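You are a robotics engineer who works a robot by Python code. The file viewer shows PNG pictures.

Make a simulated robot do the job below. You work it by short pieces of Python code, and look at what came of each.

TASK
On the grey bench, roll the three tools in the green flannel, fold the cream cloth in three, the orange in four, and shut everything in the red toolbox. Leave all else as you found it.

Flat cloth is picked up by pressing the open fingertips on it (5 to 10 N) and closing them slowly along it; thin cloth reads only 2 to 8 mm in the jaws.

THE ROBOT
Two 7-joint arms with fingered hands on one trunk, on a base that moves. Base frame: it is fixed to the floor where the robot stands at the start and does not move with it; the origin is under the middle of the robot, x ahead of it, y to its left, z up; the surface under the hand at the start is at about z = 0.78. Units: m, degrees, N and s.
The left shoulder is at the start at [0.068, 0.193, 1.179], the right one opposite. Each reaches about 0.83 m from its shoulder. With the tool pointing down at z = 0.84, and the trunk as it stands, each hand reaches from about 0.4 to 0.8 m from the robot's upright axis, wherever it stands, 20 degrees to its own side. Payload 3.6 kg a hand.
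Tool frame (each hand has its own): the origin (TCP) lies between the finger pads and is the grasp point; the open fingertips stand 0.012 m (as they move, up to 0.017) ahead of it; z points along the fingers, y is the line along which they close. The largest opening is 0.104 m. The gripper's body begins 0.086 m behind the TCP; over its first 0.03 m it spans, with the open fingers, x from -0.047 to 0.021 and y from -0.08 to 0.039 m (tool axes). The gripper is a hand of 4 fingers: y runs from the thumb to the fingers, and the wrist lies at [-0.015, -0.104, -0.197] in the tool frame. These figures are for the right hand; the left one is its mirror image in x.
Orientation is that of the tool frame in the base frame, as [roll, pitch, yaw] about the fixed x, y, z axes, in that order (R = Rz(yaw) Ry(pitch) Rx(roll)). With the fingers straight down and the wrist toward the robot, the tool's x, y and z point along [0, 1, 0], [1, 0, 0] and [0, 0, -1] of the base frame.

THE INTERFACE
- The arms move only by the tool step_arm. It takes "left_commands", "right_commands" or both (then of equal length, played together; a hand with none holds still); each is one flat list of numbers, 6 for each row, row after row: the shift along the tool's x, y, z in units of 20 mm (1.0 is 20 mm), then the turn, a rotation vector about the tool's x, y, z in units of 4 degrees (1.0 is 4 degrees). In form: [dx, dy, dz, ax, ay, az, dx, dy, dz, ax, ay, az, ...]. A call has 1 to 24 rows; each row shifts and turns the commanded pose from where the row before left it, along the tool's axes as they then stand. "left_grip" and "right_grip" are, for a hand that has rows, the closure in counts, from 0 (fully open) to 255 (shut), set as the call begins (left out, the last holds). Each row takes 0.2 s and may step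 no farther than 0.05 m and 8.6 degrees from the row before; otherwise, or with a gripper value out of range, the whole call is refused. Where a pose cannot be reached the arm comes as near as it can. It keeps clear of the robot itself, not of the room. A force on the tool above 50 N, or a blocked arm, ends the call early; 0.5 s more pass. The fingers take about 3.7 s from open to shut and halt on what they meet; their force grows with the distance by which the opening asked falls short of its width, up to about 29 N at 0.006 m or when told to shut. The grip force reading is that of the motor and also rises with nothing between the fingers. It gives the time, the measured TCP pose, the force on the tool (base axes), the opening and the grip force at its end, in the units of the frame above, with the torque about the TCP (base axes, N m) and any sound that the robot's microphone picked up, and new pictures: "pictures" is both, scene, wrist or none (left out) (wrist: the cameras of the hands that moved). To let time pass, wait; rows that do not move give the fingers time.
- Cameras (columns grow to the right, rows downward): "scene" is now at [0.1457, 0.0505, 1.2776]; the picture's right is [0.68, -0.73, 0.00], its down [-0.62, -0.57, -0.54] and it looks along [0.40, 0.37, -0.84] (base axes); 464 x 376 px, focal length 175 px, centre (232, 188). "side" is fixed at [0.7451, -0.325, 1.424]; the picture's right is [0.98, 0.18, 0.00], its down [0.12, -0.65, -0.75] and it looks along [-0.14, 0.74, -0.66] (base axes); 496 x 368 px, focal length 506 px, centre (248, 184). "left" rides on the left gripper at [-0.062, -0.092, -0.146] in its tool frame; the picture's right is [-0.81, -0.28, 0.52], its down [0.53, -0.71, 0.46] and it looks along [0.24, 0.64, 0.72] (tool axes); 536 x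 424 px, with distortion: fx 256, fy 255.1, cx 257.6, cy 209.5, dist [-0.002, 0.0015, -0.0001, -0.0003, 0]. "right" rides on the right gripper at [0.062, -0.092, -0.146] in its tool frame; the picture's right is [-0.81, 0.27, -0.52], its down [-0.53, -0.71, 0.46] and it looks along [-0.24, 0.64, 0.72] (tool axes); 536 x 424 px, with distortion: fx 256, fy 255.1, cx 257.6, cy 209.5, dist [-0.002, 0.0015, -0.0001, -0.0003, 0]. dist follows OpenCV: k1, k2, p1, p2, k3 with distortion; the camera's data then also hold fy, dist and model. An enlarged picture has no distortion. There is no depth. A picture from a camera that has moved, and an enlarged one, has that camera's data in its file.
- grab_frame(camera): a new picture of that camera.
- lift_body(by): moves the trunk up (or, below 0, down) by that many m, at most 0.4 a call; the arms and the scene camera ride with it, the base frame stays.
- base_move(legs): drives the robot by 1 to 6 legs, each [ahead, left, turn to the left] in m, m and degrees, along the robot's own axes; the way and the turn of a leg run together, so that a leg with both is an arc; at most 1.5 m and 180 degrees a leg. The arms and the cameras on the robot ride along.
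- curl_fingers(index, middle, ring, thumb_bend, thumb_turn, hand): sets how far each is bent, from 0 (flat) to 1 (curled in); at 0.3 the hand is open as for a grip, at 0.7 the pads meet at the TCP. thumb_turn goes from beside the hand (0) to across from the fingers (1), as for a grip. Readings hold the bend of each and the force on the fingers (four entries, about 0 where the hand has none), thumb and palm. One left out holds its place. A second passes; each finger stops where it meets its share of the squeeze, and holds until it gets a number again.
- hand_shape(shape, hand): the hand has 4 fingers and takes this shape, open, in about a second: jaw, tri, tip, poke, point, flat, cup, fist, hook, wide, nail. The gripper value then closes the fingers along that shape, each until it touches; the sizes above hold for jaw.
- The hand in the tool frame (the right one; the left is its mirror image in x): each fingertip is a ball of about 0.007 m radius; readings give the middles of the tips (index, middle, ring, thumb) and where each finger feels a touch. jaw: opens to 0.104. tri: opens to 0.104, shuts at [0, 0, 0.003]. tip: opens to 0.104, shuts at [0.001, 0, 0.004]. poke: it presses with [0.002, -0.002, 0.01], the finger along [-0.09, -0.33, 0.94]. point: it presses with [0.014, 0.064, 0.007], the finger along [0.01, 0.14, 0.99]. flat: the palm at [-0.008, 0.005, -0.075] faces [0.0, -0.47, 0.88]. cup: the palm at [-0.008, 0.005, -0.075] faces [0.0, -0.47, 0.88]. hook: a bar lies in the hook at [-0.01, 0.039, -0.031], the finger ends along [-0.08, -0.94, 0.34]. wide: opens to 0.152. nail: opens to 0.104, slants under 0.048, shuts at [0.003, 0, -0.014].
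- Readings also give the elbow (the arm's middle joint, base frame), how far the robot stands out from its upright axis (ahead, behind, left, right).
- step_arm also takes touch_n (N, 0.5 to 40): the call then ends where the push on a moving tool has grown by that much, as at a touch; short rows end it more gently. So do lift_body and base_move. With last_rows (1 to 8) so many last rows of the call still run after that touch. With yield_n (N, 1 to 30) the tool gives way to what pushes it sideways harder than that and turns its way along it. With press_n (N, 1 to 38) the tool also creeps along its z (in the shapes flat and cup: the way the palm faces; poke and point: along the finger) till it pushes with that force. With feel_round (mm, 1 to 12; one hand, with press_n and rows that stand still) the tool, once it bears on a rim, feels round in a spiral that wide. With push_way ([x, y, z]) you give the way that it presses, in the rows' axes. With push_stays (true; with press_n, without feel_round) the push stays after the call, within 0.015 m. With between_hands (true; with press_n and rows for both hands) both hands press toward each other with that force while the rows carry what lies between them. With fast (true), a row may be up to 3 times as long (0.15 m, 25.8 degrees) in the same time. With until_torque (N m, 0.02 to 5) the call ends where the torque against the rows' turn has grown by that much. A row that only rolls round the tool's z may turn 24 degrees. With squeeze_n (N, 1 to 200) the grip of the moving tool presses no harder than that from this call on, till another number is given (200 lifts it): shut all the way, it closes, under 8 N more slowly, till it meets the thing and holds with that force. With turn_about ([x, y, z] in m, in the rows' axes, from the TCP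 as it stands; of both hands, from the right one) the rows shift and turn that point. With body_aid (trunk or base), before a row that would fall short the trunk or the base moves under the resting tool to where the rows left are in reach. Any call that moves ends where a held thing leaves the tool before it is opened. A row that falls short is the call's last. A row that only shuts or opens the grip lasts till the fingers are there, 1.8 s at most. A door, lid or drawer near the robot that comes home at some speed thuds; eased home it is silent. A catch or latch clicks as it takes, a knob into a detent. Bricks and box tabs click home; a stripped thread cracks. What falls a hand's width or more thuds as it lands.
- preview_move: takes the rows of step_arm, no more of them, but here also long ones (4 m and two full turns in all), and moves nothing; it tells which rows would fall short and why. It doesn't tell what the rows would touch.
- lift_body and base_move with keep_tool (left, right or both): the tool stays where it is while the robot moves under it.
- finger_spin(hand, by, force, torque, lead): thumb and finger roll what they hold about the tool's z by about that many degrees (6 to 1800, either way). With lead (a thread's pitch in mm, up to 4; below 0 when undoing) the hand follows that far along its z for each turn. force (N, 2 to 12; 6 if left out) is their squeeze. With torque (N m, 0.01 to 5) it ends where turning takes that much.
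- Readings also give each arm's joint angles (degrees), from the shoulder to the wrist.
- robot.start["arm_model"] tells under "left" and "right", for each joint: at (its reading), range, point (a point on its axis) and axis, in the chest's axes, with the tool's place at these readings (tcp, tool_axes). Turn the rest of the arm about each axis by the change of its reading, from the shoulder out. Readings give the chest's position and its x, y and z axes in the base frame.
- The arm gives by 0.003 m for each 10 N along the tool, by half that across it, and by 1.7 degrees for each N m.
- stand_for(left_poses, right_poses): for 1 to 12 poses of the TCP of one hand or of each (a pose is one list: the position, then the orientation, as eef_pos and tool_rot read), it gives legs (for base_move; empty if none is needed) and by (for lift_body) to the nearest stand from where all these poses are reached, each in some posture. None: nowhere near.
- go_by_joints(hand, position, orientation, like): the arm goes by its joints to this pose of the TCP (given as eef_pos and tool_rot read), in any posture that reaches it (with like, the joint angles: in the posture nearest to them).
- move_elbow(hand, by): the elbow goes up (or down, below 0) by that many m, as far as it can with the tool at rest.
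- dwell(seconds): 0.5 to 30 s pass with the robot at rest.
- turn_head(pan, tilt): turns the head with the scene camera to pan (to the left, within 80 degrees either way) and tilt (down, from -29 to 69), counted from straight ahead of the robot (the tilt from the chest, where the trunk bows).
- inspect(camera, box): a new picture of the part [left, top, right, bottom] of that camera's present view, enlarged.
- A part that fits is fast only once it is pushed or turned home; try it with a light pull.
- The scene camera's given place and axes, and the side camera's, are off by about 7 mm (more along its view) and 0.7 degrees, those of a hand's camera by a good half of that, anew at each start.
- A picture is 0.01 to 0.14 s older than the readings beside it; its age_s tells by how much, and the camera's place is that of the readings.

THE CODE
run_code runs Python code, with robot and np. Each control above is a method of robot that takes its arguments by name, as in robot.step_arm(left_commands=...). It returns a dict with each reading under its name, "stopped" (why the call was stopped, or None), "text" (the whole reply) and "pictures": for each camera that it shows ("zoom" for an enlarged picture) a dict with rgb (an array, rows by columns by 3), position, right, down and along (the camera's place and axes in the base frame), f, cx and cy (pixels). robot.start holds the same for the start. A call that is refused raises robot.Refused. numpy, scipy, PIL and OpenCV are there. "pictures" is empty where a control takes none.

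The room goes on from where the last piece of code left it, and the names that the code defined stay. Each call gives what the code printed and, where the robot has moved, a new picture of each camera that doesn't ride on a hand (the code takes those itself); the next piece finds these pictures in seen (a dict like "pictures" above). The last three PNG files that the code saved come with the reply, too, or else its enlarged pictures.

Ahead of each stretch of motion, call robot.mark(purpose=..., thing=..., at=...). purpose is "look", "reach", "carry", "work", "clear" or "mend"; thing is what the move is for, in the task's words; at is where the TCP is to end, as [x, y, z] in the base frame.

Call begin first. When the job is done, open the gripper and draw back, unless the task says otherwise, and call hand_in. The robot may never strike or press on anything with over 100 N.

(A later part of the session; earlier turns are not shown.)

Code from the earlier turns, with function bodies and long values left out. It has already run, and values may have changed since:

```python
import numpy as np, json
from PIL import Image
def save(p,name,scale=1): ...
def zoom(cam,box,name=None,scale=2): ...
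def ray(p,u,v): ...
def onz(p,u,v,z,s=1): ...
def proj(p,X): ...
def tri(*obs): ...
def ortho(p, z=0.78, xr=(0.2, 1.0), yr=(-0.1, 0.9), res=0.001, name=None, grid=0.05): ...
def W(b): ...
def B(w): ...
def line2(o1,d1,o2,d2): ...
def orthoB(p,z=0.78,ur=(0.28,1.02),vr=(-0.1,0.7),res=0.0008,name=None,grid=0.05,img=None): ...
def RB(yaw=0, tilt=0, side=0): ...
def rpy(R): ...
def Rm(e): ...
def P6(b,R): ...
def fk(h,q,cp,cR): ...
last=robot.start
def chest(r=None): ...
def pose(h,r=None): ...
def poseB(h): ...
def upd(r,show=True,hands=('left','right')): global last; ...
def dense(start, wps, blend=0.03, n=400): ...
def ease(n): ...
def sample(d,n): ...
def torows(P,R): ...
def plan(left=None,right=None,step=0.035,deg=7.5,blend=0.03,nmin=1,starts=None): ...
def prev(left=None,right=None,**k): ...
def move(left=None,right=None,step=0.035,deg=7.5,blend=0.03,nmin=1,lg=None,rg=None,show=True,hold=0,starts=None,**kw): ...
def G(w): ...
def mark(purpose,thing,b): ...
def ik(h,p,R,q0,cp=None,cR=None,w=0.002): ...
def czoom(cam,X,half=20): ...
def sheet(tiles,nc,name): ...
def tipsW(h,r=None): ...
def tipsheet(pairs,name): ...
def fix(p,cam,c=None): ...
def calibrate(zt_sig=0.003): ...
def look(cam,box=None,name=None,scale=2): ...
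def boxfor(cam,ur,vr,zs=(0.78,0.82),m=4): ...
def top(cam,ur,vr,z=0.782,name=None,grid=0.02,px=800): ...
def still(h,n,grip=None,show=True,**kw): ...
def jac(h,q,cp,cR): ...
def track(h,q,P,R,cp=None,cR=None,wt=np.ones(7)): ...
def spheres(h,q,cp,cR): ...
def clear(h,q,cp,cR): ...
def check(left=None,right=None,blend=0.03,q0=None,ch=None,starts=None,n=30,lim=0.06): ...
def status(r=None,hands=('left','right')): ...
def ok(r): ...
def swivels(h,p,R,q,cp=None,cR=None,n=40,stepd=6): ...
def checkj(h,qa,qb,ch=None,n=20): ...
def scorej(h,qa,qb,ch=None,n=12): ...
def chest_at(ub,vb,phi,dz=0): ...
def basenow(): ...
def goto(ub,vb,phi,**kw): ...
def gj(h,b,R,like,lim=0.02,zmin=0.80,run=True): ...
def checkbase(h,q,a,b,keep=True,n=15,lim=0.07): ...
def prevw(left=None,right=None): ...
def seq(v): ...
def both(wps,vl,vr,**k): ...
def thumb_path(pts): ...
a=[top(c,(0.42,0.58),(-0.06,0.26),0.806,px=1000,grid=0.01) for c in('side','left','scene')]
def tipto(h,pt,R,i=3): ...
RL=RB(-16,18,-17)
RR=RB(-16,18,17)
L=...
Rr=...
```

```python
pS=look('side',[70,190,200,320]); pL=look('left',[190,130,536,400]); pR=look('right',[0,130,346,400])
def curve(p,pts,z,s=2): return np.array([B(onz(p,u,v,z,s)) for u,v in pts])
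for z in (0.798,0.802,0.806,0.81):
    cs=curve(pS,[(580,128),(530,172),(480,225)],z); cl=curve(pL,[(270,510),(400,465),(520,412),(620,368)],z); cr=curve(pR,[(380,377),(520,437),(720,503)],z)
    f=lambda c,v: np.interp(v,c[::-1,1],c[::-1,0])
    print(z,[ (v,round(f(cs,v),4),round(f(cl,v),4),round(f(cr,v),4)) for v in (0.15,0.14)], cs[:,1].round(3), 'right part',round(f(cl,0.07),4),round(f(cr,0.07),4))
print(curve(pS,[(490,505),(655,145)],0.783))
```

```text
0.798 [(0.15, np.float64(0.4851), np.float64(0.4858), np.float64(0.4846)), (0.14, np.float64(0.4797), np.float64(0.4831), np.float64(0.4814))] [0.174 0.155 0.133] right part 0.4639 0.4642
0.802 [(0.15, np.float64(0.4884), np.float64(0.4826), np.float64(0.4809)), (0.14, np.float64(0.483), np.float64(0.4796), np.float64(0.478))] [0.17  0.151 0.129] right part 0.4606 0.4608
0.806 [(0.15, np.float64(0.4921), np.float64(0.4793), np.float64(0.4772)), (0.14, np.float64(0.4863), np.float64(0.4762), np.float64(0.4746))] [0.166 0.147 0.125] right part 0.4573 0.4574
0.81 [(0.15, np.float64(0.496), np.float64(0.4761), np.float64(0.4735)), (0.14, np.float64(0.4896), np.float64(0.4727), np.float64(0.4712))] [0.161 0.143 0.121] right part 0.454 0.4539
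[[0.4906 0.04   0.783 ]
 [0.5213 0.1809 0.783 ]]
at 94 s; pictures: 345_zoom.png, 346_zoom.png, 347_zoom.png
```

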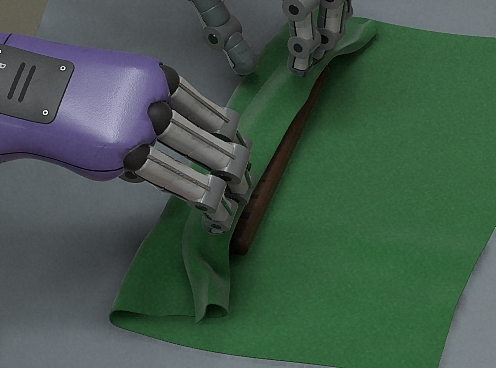

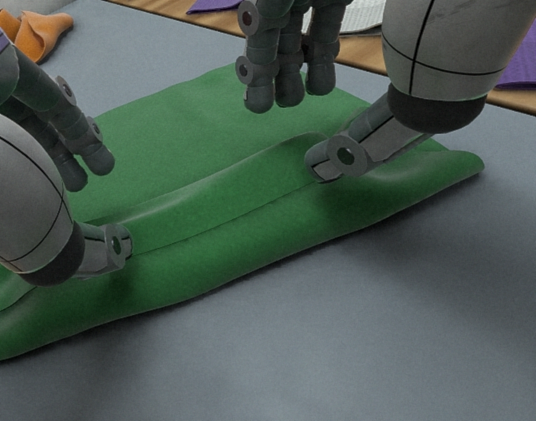

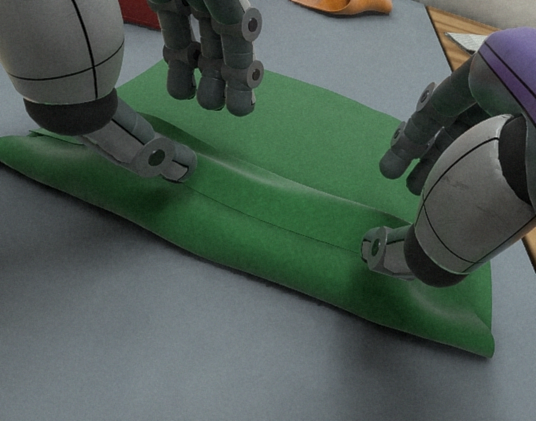

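```python
fw=np.array([np.cos(np.radians(-14)),np.sin(np.radians(-14)),0])
eL=np.array([0.485,0.151,0]); eR=np.array([0.461,0.061,0])
def sweep(prof):
    return dict(left=[tipto('left',eL+fw*s+[0,0,z],RL) for s,z in prof],right=[tipto('right',eR+fw*s+[0,0,z+0.0005],RR) for s,z in prof])
ok(move(**sweep([(-0.006,0.808),(0.008,0.8068),(0.024,0.8055)]),step=0.008,blend=0.003))
print(B(tipsW('left'))[3],B(tipsW('right'))[3])
look('side',[70,190,200,320],'a.png');look('left',[190,130,536,400],'b.png');look('right',[0,130,346,400],'c.png');
```

```text
8 rows
t 96.0 stopped: None 
  left B [0.5263 0.1408 0.815 ] y [ 0.91 -0.26  0.31] z [ 0.2  -0.36 -0.91] F [-0.3 -0.4  0.5] w 0.0277 gf 0.1 ff [0.1, 0.0, 0.0, 0.0, 0.1, 0.1]
      q [60.9, 28.5, -42.3, 86.7, 46.7, -38.6, 13.6] elbow [0.133 0.374 0.952]
  right B [0.502  0.049  0.8145] y [ 0.91 -0.27  0.31] z [ 0.37  0.2  -0.91] F [-0.2  0.2  0.1] w 0.0257 gf 0.0 ff [0.0, 0.0, 0.0, 0.1, 0.0, 0.0]
      q [114.1, 17.8, -128.8, 100.8, -163.8, 73.7, -35.1] elbow [ 0.321 -0.201  1.14 ]
[0.5078 0.145  0.8057] [0.4843 0.0552 0.8061]
at 96 s; pictures: scene, side, a.png, b.png, c.png
```

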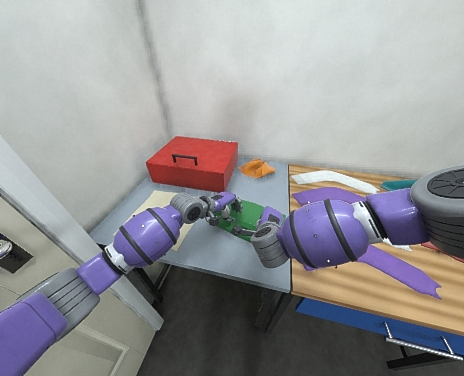

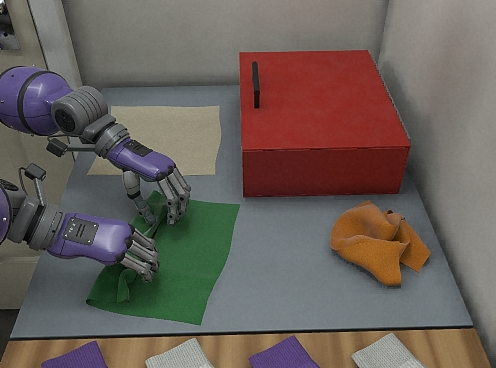

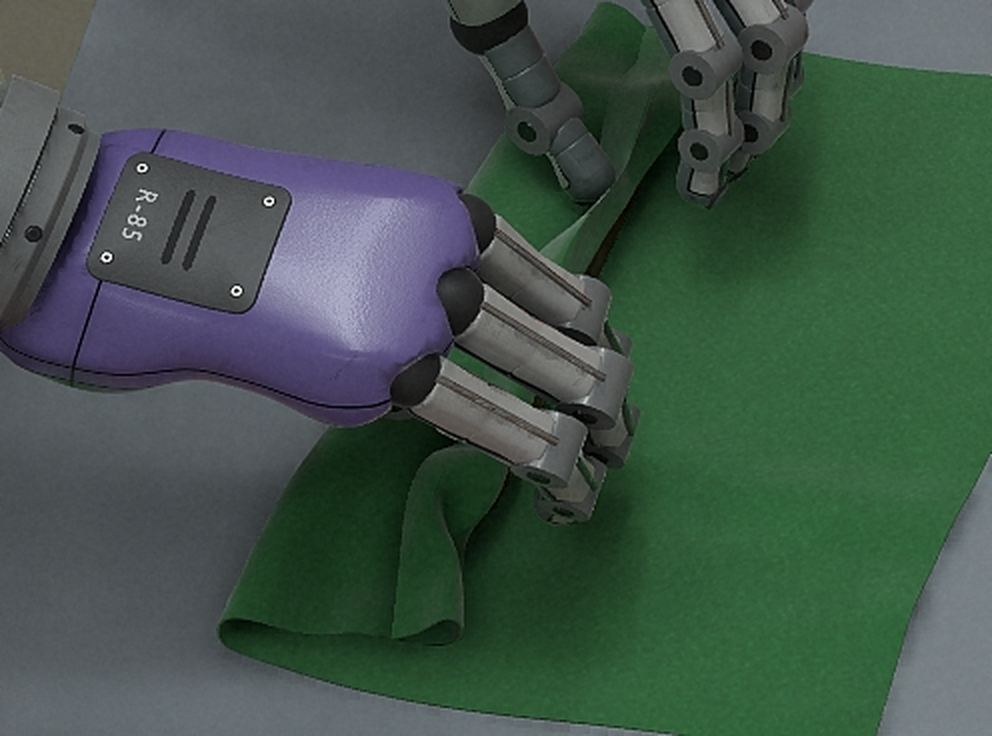

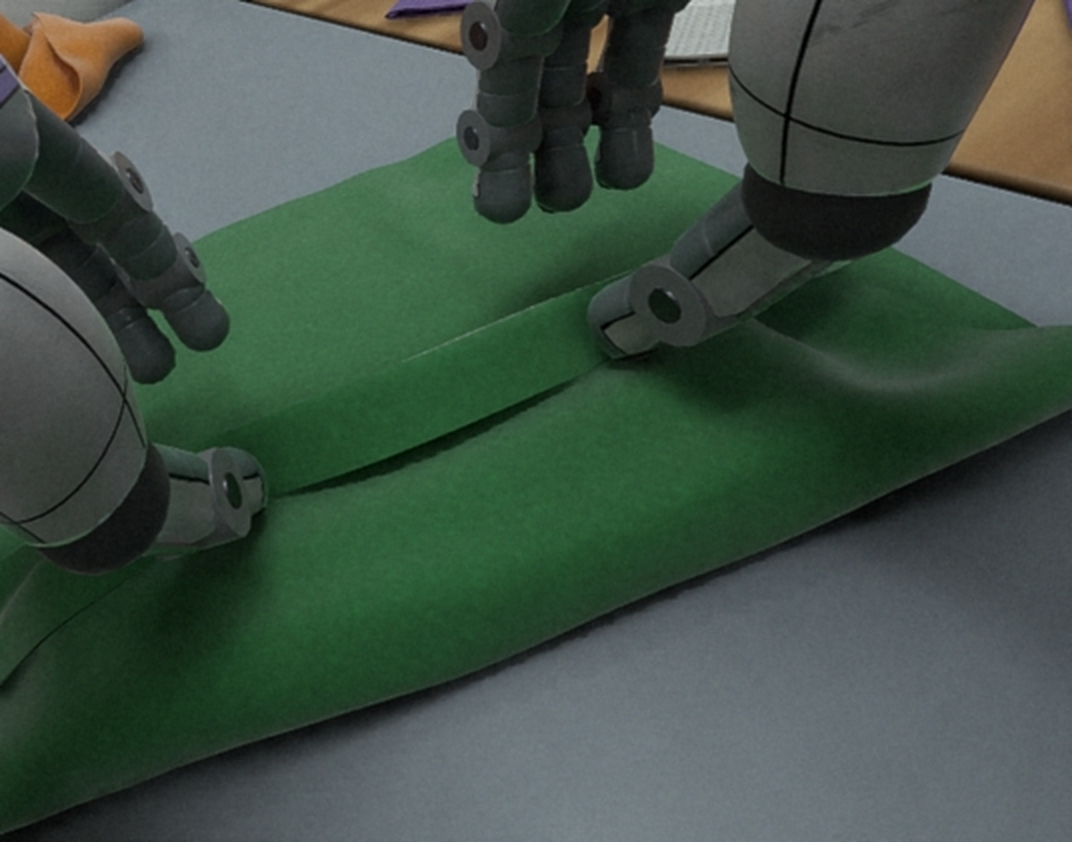

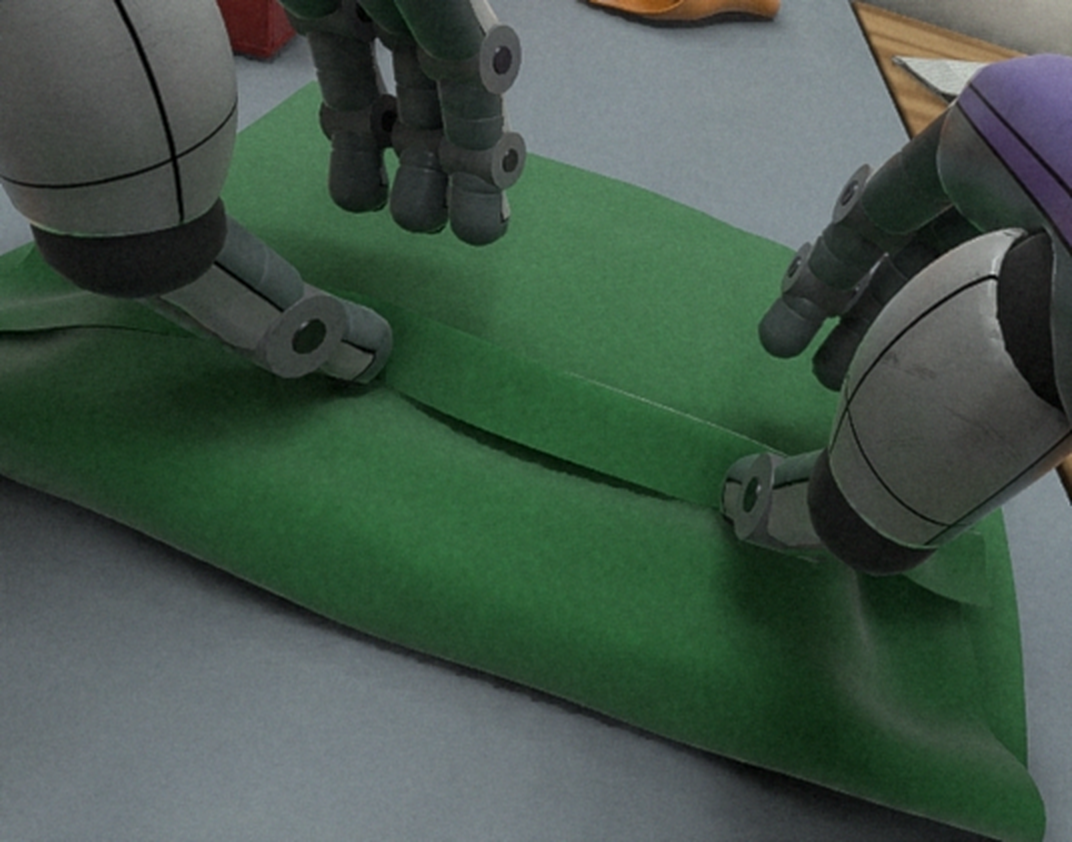

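```python
ok(move(**sweep([(0.036,0.803),(0.044,0.795),(0.05,0.7925),(0.066,0.7925)]),step=0.008,blend=0.003))
print(B(tipsW('left'))[3],B(tipsW('right'))[3])
look('side',[70,190,200,320],'a.png');look('left',[150,130,536,424],'b.png');look('right',[0,130,386,424],'c.png');
```

```text
8 rows
t 97.9 stopped: None 
  left B [0.5682 0.131  0.8018] y [ 0.91 -0.26  0.31] z [ 0.2  -0.36 -0.91] F [-0.3 -0.3  0.4] w 0.0261 gf 0.2 ff [0.1, 0.0, 0.1, 0.0, 0.1, 0.1]
      q [67.1, 22.2, -44.8, 72.0, 52.5, -34.5, 5.5] elbow [0.167 0.345 0.962]
  right B [0.5425 0.0391 0.801 ] y [ 0.92 -0.26  0.31] z [ 0.36  0.2  -0.91] F [0.1 0.1 0. ] w 0.0254 gf 0.1 ff [0.1, 0.1, 0.1, 0.0, 0.1, 0.1]
      q [113.7, 16.7, -130.9, 91.1, -163.3, 64.4, -36.3] elbow [ 0.322 -0.195  1.139]
[0.5489 0.1359 0.7922] [0.5234 0.0449 0.7915]
at 98 s; pictures: scene, side, a.png, b.png, c.png
```

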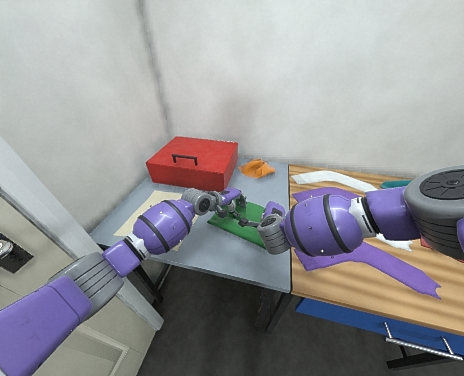

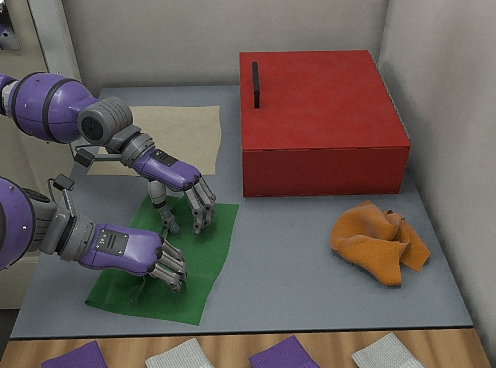

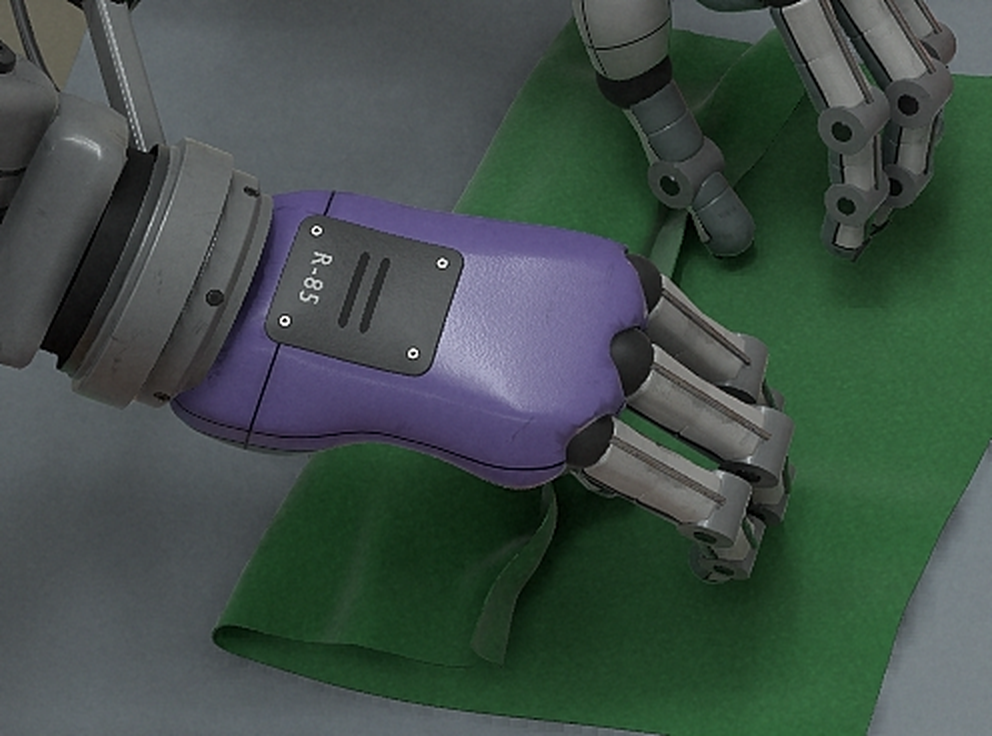

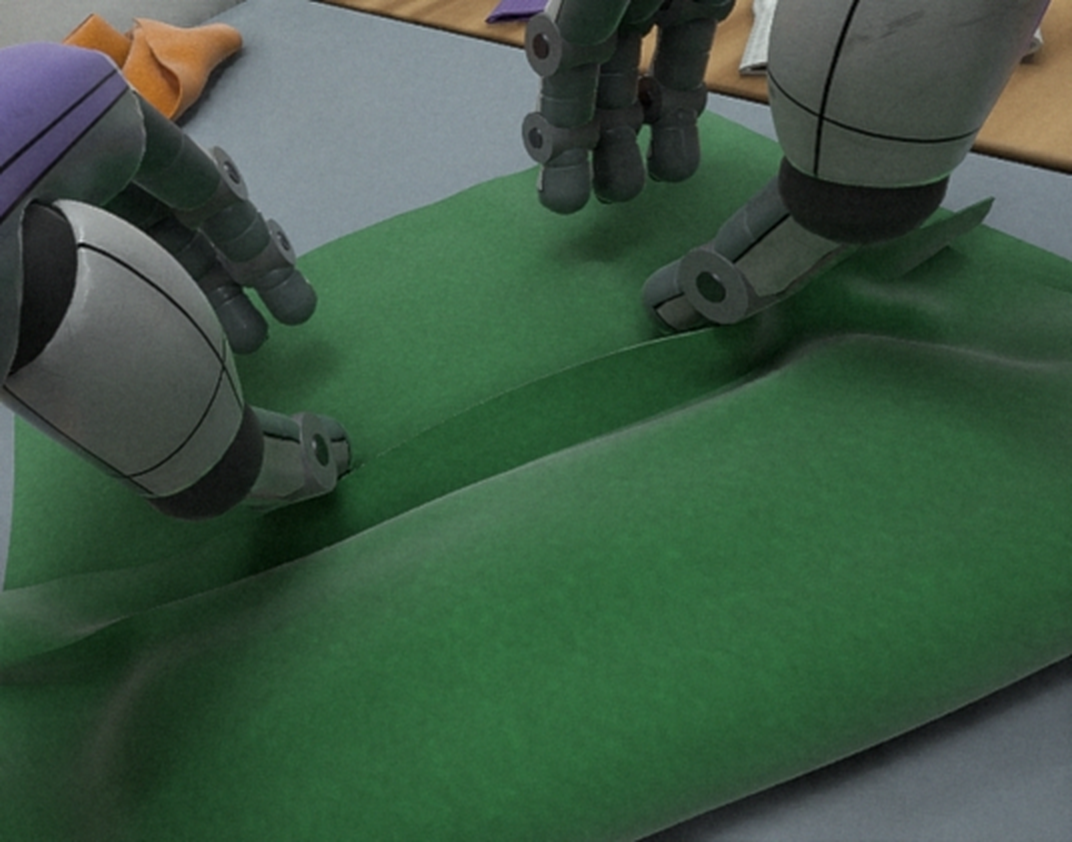

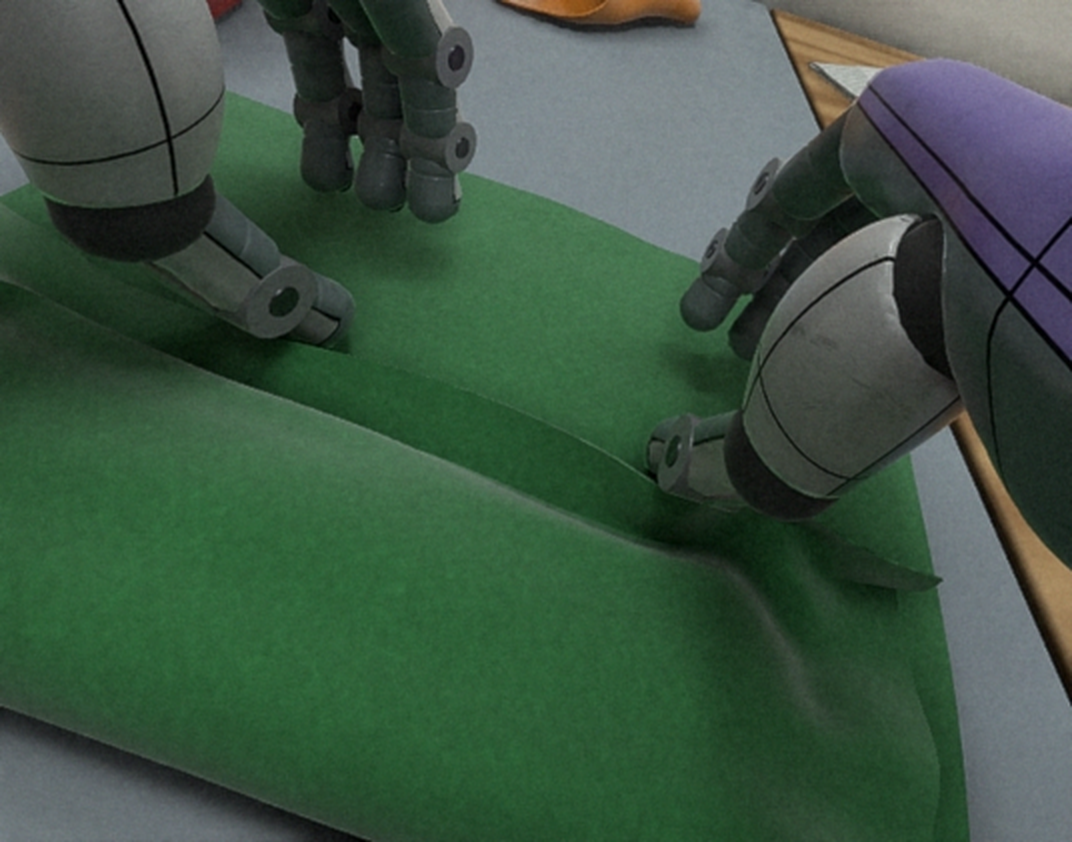

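```python
a=[top(c,(0.40,0.70),(-0.07,0.27),0.7825,px=850,grid=0.02) for c in('side','scene')]
Image.fromarray(a[0]).save('a.png');Image.fromarray(a[1]).save('b.png')
a=[top(c,(0.54,0.70),(-0.07,0.27),0.7825,px=850,grid=0.02) for c in('left','right')]
Image.fromarray(np.vstack(a)).save('c.png')
```

```text
at 98 s; pictures: a.png, b.png, c.png
```

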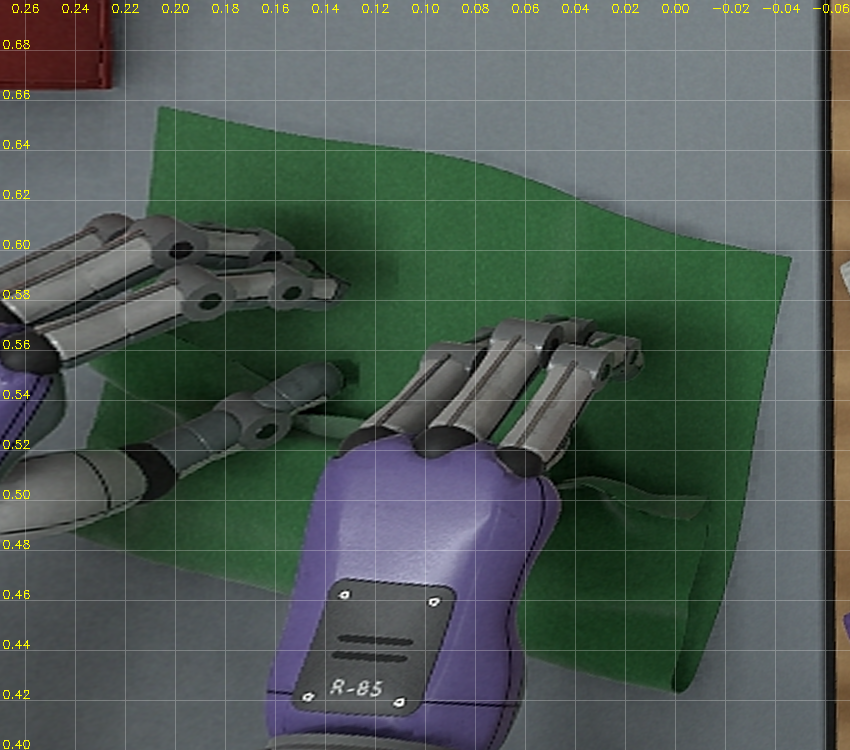

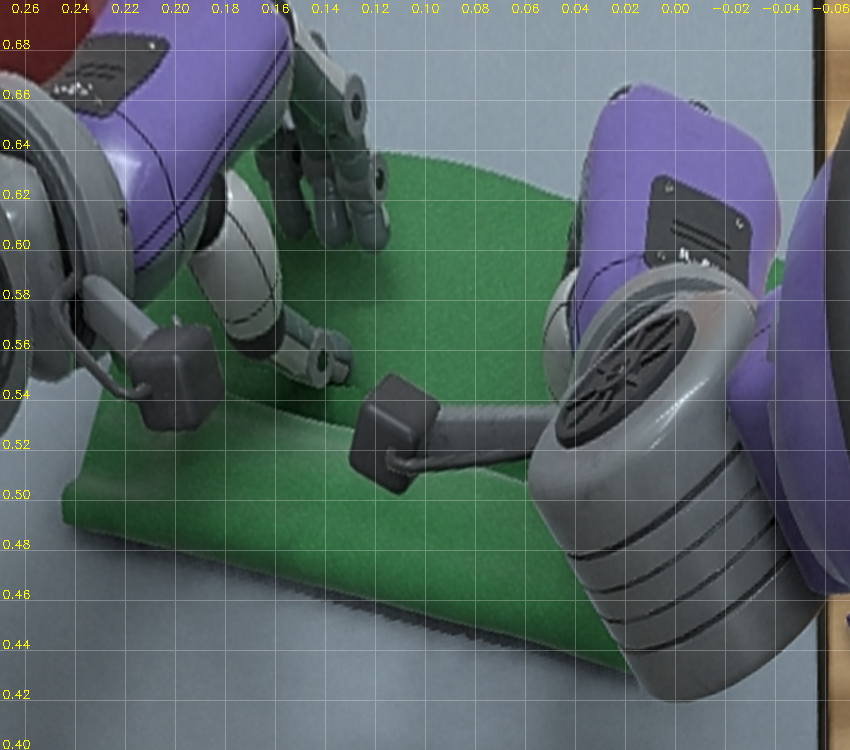

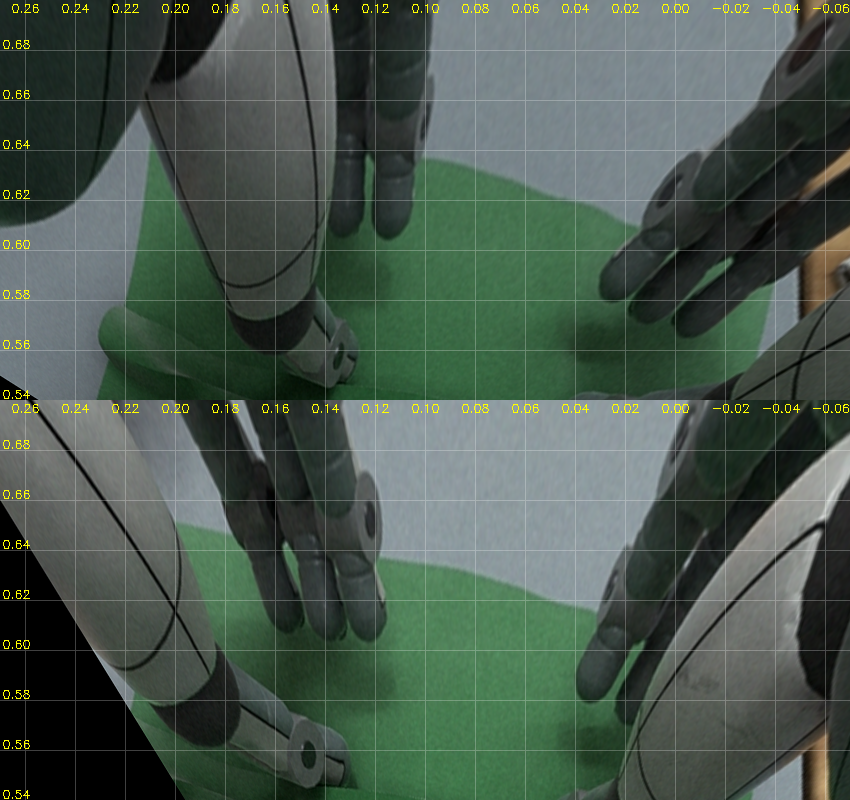

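```python
YC=-13.4
def leveltilt(h):
    t=np.array(last[h+'_fingertips']); i=int(np.argmax(t[:2,2])); off={'left':0.0005,'right':0.001}[h]
    # tilt>0 lowers the thumb
    return float(np.degrees((t[i,2]-t[3,2]-off)/(t[i,1]-t[3,1])))
L=[([0.585,0.145,0.825],RB(-15,12,-10)),([0.62,0.173,0.818],RB(YC,1)),([0.623,0.174,0.803],RB(YC,0))]
Rr=[([0.553,0.027,0.825],RB(-15,12,10)),([0.577,-0.004,0.818],RB(YC,1)),([0.579,-0.005,0.803],RB(YC,0))]
check(left=L,right=Rr); prevw(L,Rr)
mark('reach','green flannel',[0.623,0.174,0.793])
ok(move(left=L,right=Rr,step=0.02,blend=0.012,lg=G(0.03),rg=G(0.03)))
tl,tr=leveltilt('left'),leveltilt('right'); print(tl,tr)
ok(move(left=[([0.623,0.174,0.7945],RB(YC,tl))],right=[([0.579,-0.005,0.7945],RB(YC,tr))],step=0.01,show=False))
r=ok(still('both',4,press_n=9))
print(B(tipsW('left')),B(tipsW('right')))
look('side',[120,180,280,330],'a.png');look('left',[170,150,410,340],'b.png');look('right',[126,150,366,340],'c.png');
```

```text
left end q [ 86.   9. -50.  43.  42. -51.   6.] elbow [0.245 0.281 1.033] margins [ 84.  32.  97.  41. 111.  62. 159.] {'box': (0.015, 'knuck', 28), 'table': (0.058, 'thumbbase', 0)}
right end q [ 119.   14. -131.   72. -121.   50.  -78.] elbow [ 0.325 -0.178  1.169] margins [48. 37. 16. 53.  1. 51. 94.] {'table': (0.057, 'thumbbase', 0)}
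['every row is in reach']
7 rows
t 99.8 stopped: None 
  left B [0.6219 0.1743 0.8033] y [ 0.97 -0.23  0.  ] z [ 0. -0. -1.] F [ 0.2 -0.2  0.2] w 0.0277 gf 0.0 ff [0.0, 0.0, 0.1, 0.0, 0.0, 0.0]
      q [85.9, 9.6, -49.9, 44.1, 41.7, -51.0, 5.8] elbow [0.244 0.283 1.031]
  right B [ 0.5793 -0.0048  0.8038] y [ 0.97 -0.23  0.  ] z [ 0.  0. -1.] F [0.3 0.  0.2] w 0.0281 gf 0.0 ff [0.1, 0.1, 0.1, 0.1, 0.0, 0.0]
      q [116.0, 16.2, -124.1, 72.1, -125.0, 53.9, -80.7] elbow [ 0.324 -0.19   1.154]
1.2789236498455876 0.640892388289512
t 101.8 stopped: None 
  left B [0.6237 0.1729 0.7928] y [ 0.97 -0.23  0.02] z [ 0.02 -0.01 -1.  ] F [-0.8  0.5  7.2] w 0.0328 gf 12.1 ff [0.0, 0.0, 0.1, 0.0, 1.3, 0.0]
      q [85.1, 8.7, -49.8, 42.0, 40.9, -47.9, 5.7] elbow [0.242 0.278 1.027]
  right B [ 0.5791 -0.0048  0.7916] y [ 0.97 -0.23  0.01] z [ 0.01 -0.   -1.  ] F [-0.4 -0.2 10. ] w 0.0304 gf 0.1 ff [0.1, 0.0, 0.1, 0.1, 0.7, 0.0]
      q [114.2, 15.2, -124.4, 69.9, -125.9, 53.2, -80.4] elbow [ 0.323 -0.185  1.144]
[[0.6425 0.1622 0.7887]
 [0.648  0.1786 0.7893]
 [0.6518 0.1953 0.7927]
 [0.6014 0.179  0.7899]] [[ 0.6017 -0.0034  0.7876]
 [ 0.5977 -0.0202  0.7878]
 [ 0.5943 -0.0372  0.7926]
 [ 0.5563 -0.0007  0.7884]]
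at 103 s; pictures: scene, side, a.png, b.png, c.png
```

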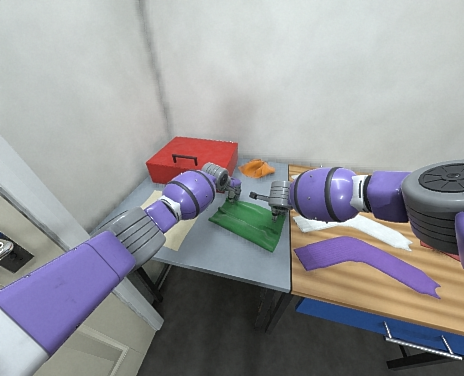

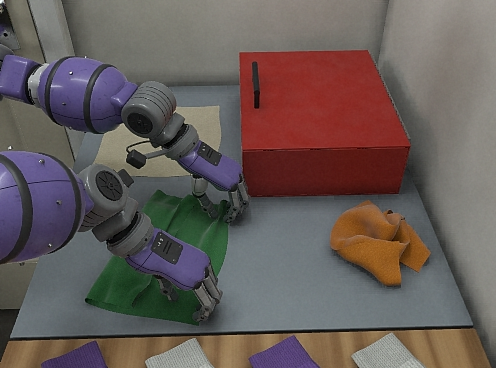

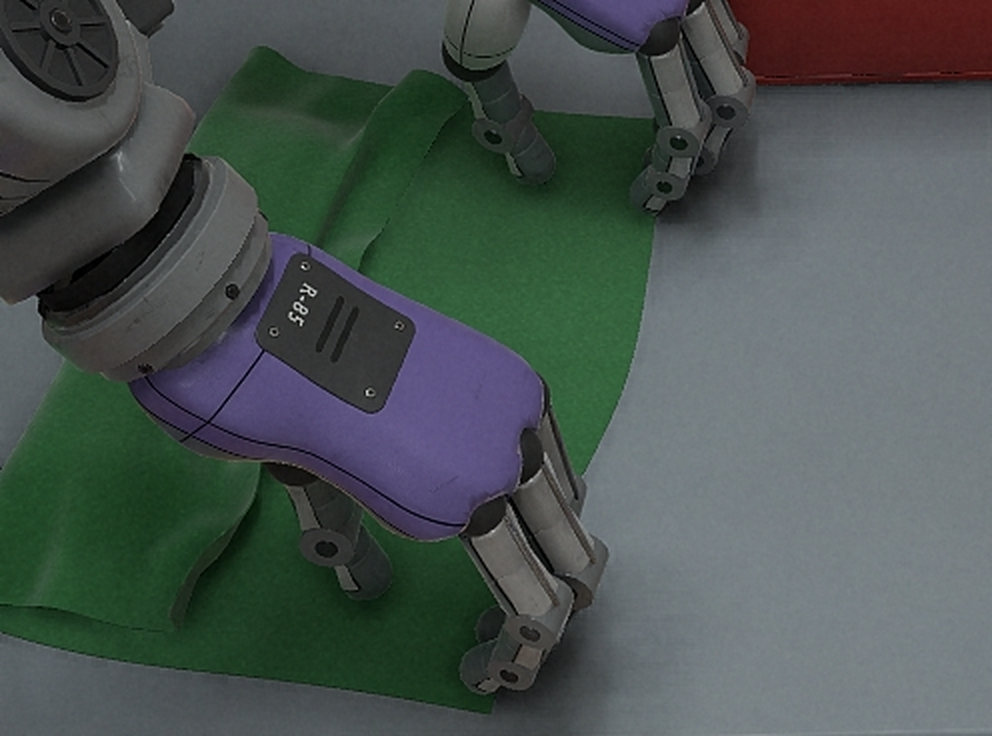

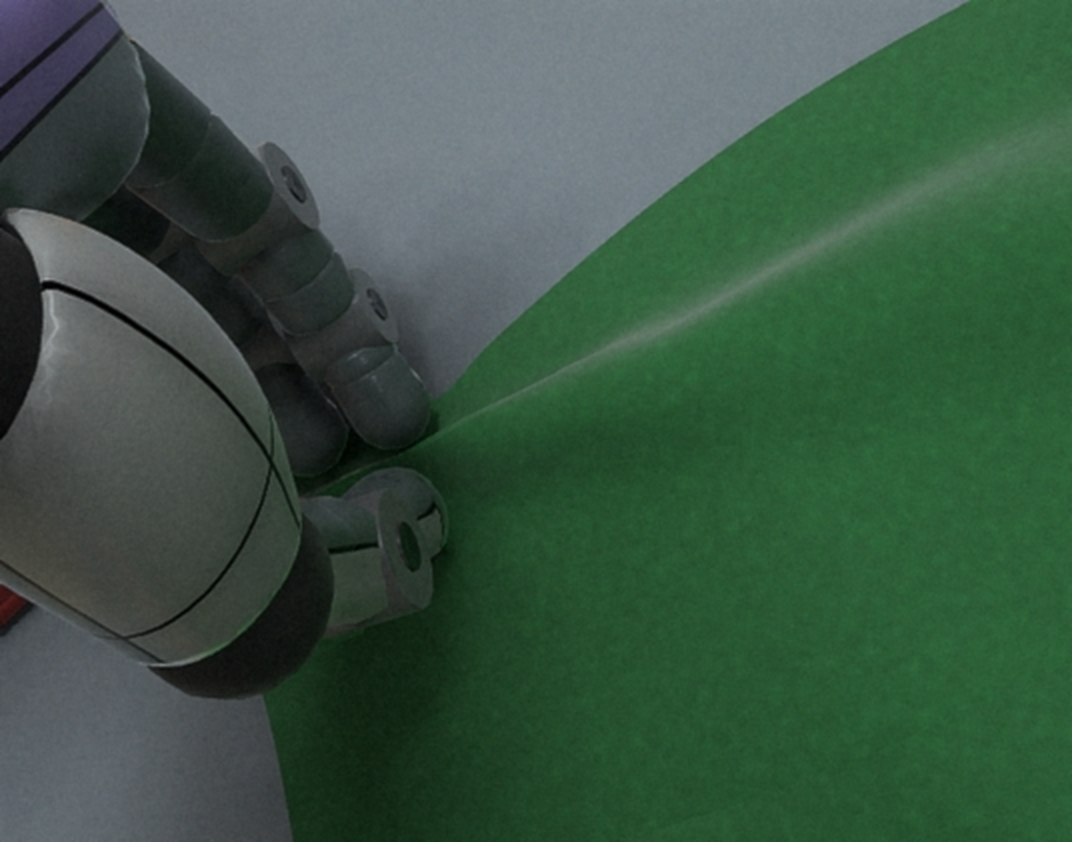

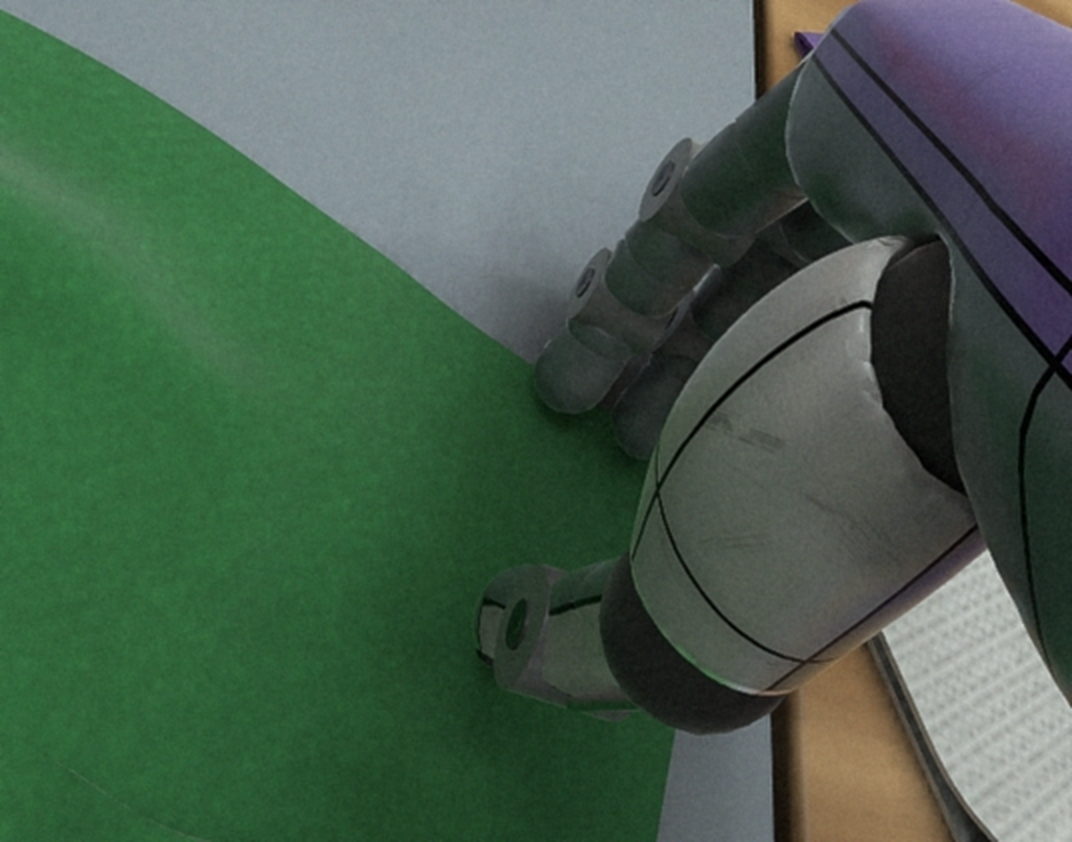

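```python
r=robot.grab_frame(camera='left'); print(r['text'][:1500])
look('left',[200,200,330,303],'a.png');look('side',[180,180,260,240],'b.png');
```

```text
taken
at 103 s; pictures: a.png, b.png
```

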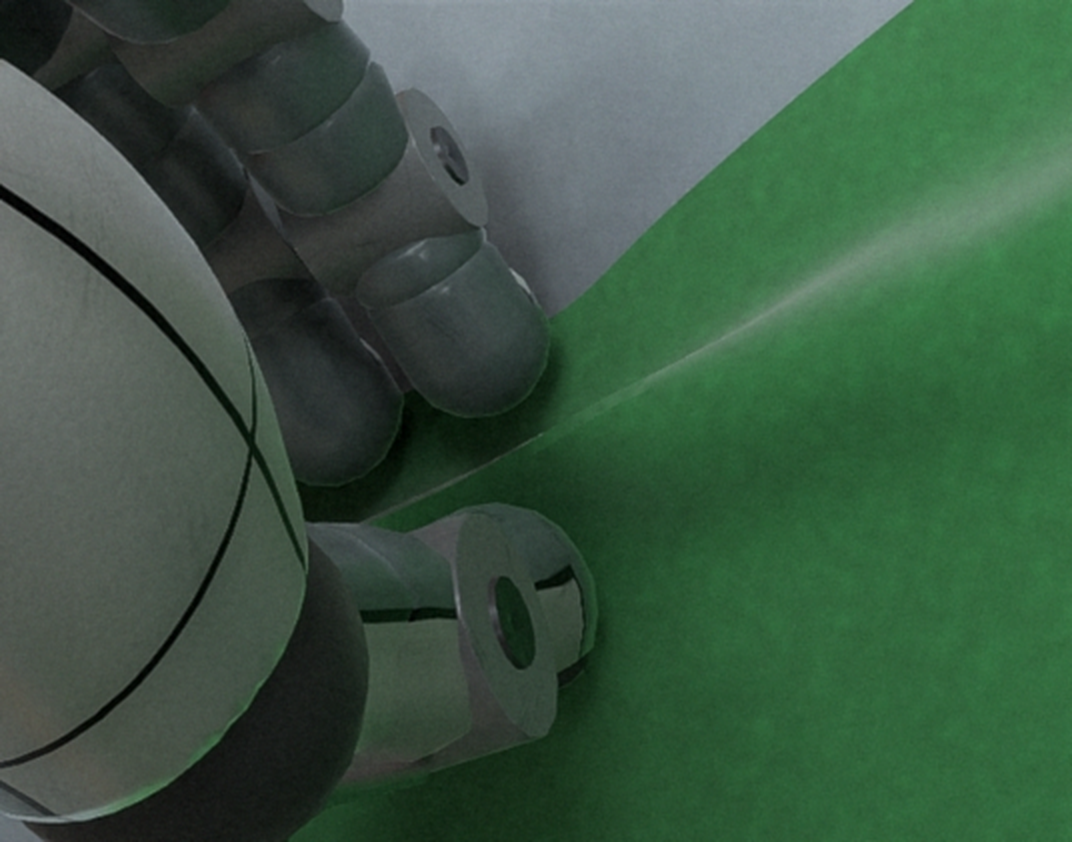

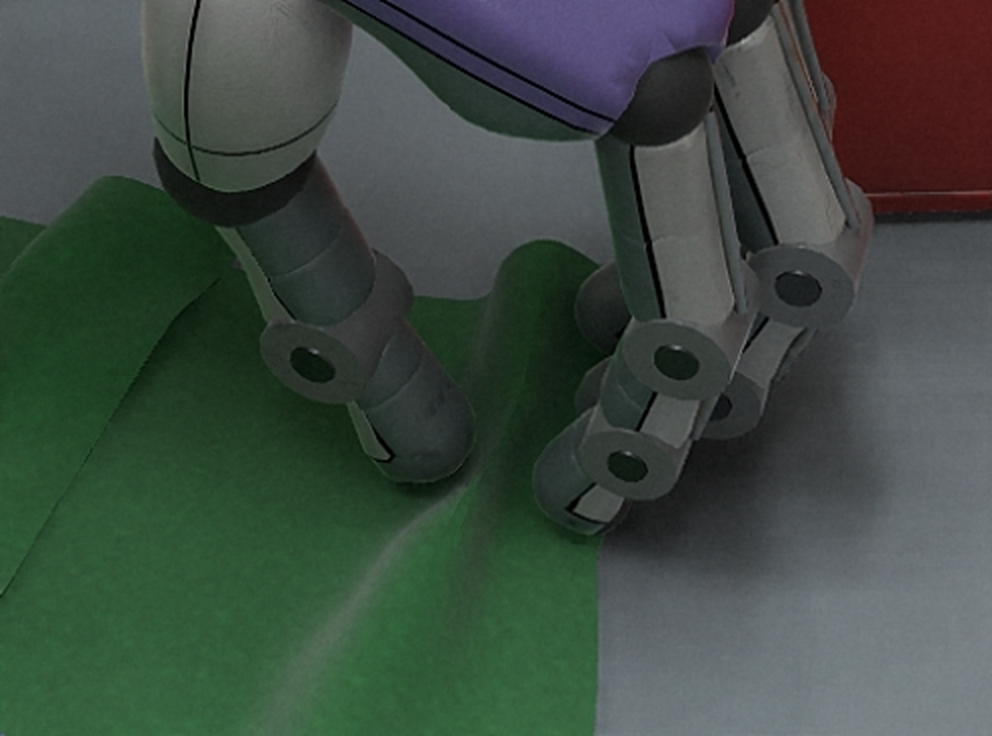

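```python
mark('work','green flannel',[0.615,0.175,0.792])
lr=[0]*6*7; rr=[0,-0.09,0,0,0,0]*5+[0]*12
r=upd(robot.step_arm(left_commands=lr,right_commands=rr,left_grip=255,right_grip=255,press_n=9,squeeze_n=15))
print(B(tipsW('left')),B(tipsW('right')))
look('side',[120,180,280,330],'a.png');look('left',[170,150,410,340],'b.png');look('right',[126,150,366,340],'c.png');
```

```text
t 104.6 stopped: None 
  left B [0.6245 0.1727 0.7923] y [ 0.97 -0.22  0.03] z [ 0.03 -0.01 -1.  ] F [-0.1  1.1  9.7] w 0.0016 gf 15.2 ff [0.1, 0.0, 0.1, 0.0, 0.0, 0.0]
      q [84.9, 8.7, -49.6, 42.0, 40.8, -47.3, 5.8] elbow [0.242 0.278 1.026]
  right B [ 0.5699 -0.0022  0.7921] y [ 0.97 -0.23  0.01] z [ 0.01 -0.   -1.  ] F [-2.5 -0.6 10.6] w 0.0 gf 14.1 ff [0.0, 0.0, 0.0, 0.0, 2.1, 0.0]
      q [114.7, 15.8, -124.6, 72.9, -127.3, 54.3, -78.1] elbow [ 0.323 -0.188  1.147]
[[0.6296 0.1658 0.7882]
 [0.6302 0.1819 0.7911]
 [0.6335 0.1997 0.7912]
 [0.6189 0.1731 0.7897]] [[ 0.5753  0.002   0.7884]
 [ 0.5698 -0.0135  0.7882]
 [ 0.5632 -0.0287  0.7923]
 [ 0.5607 -0.0007  0.7879]]
at 105 s; pictures: scene, side, a.png, b.png, c.png
```

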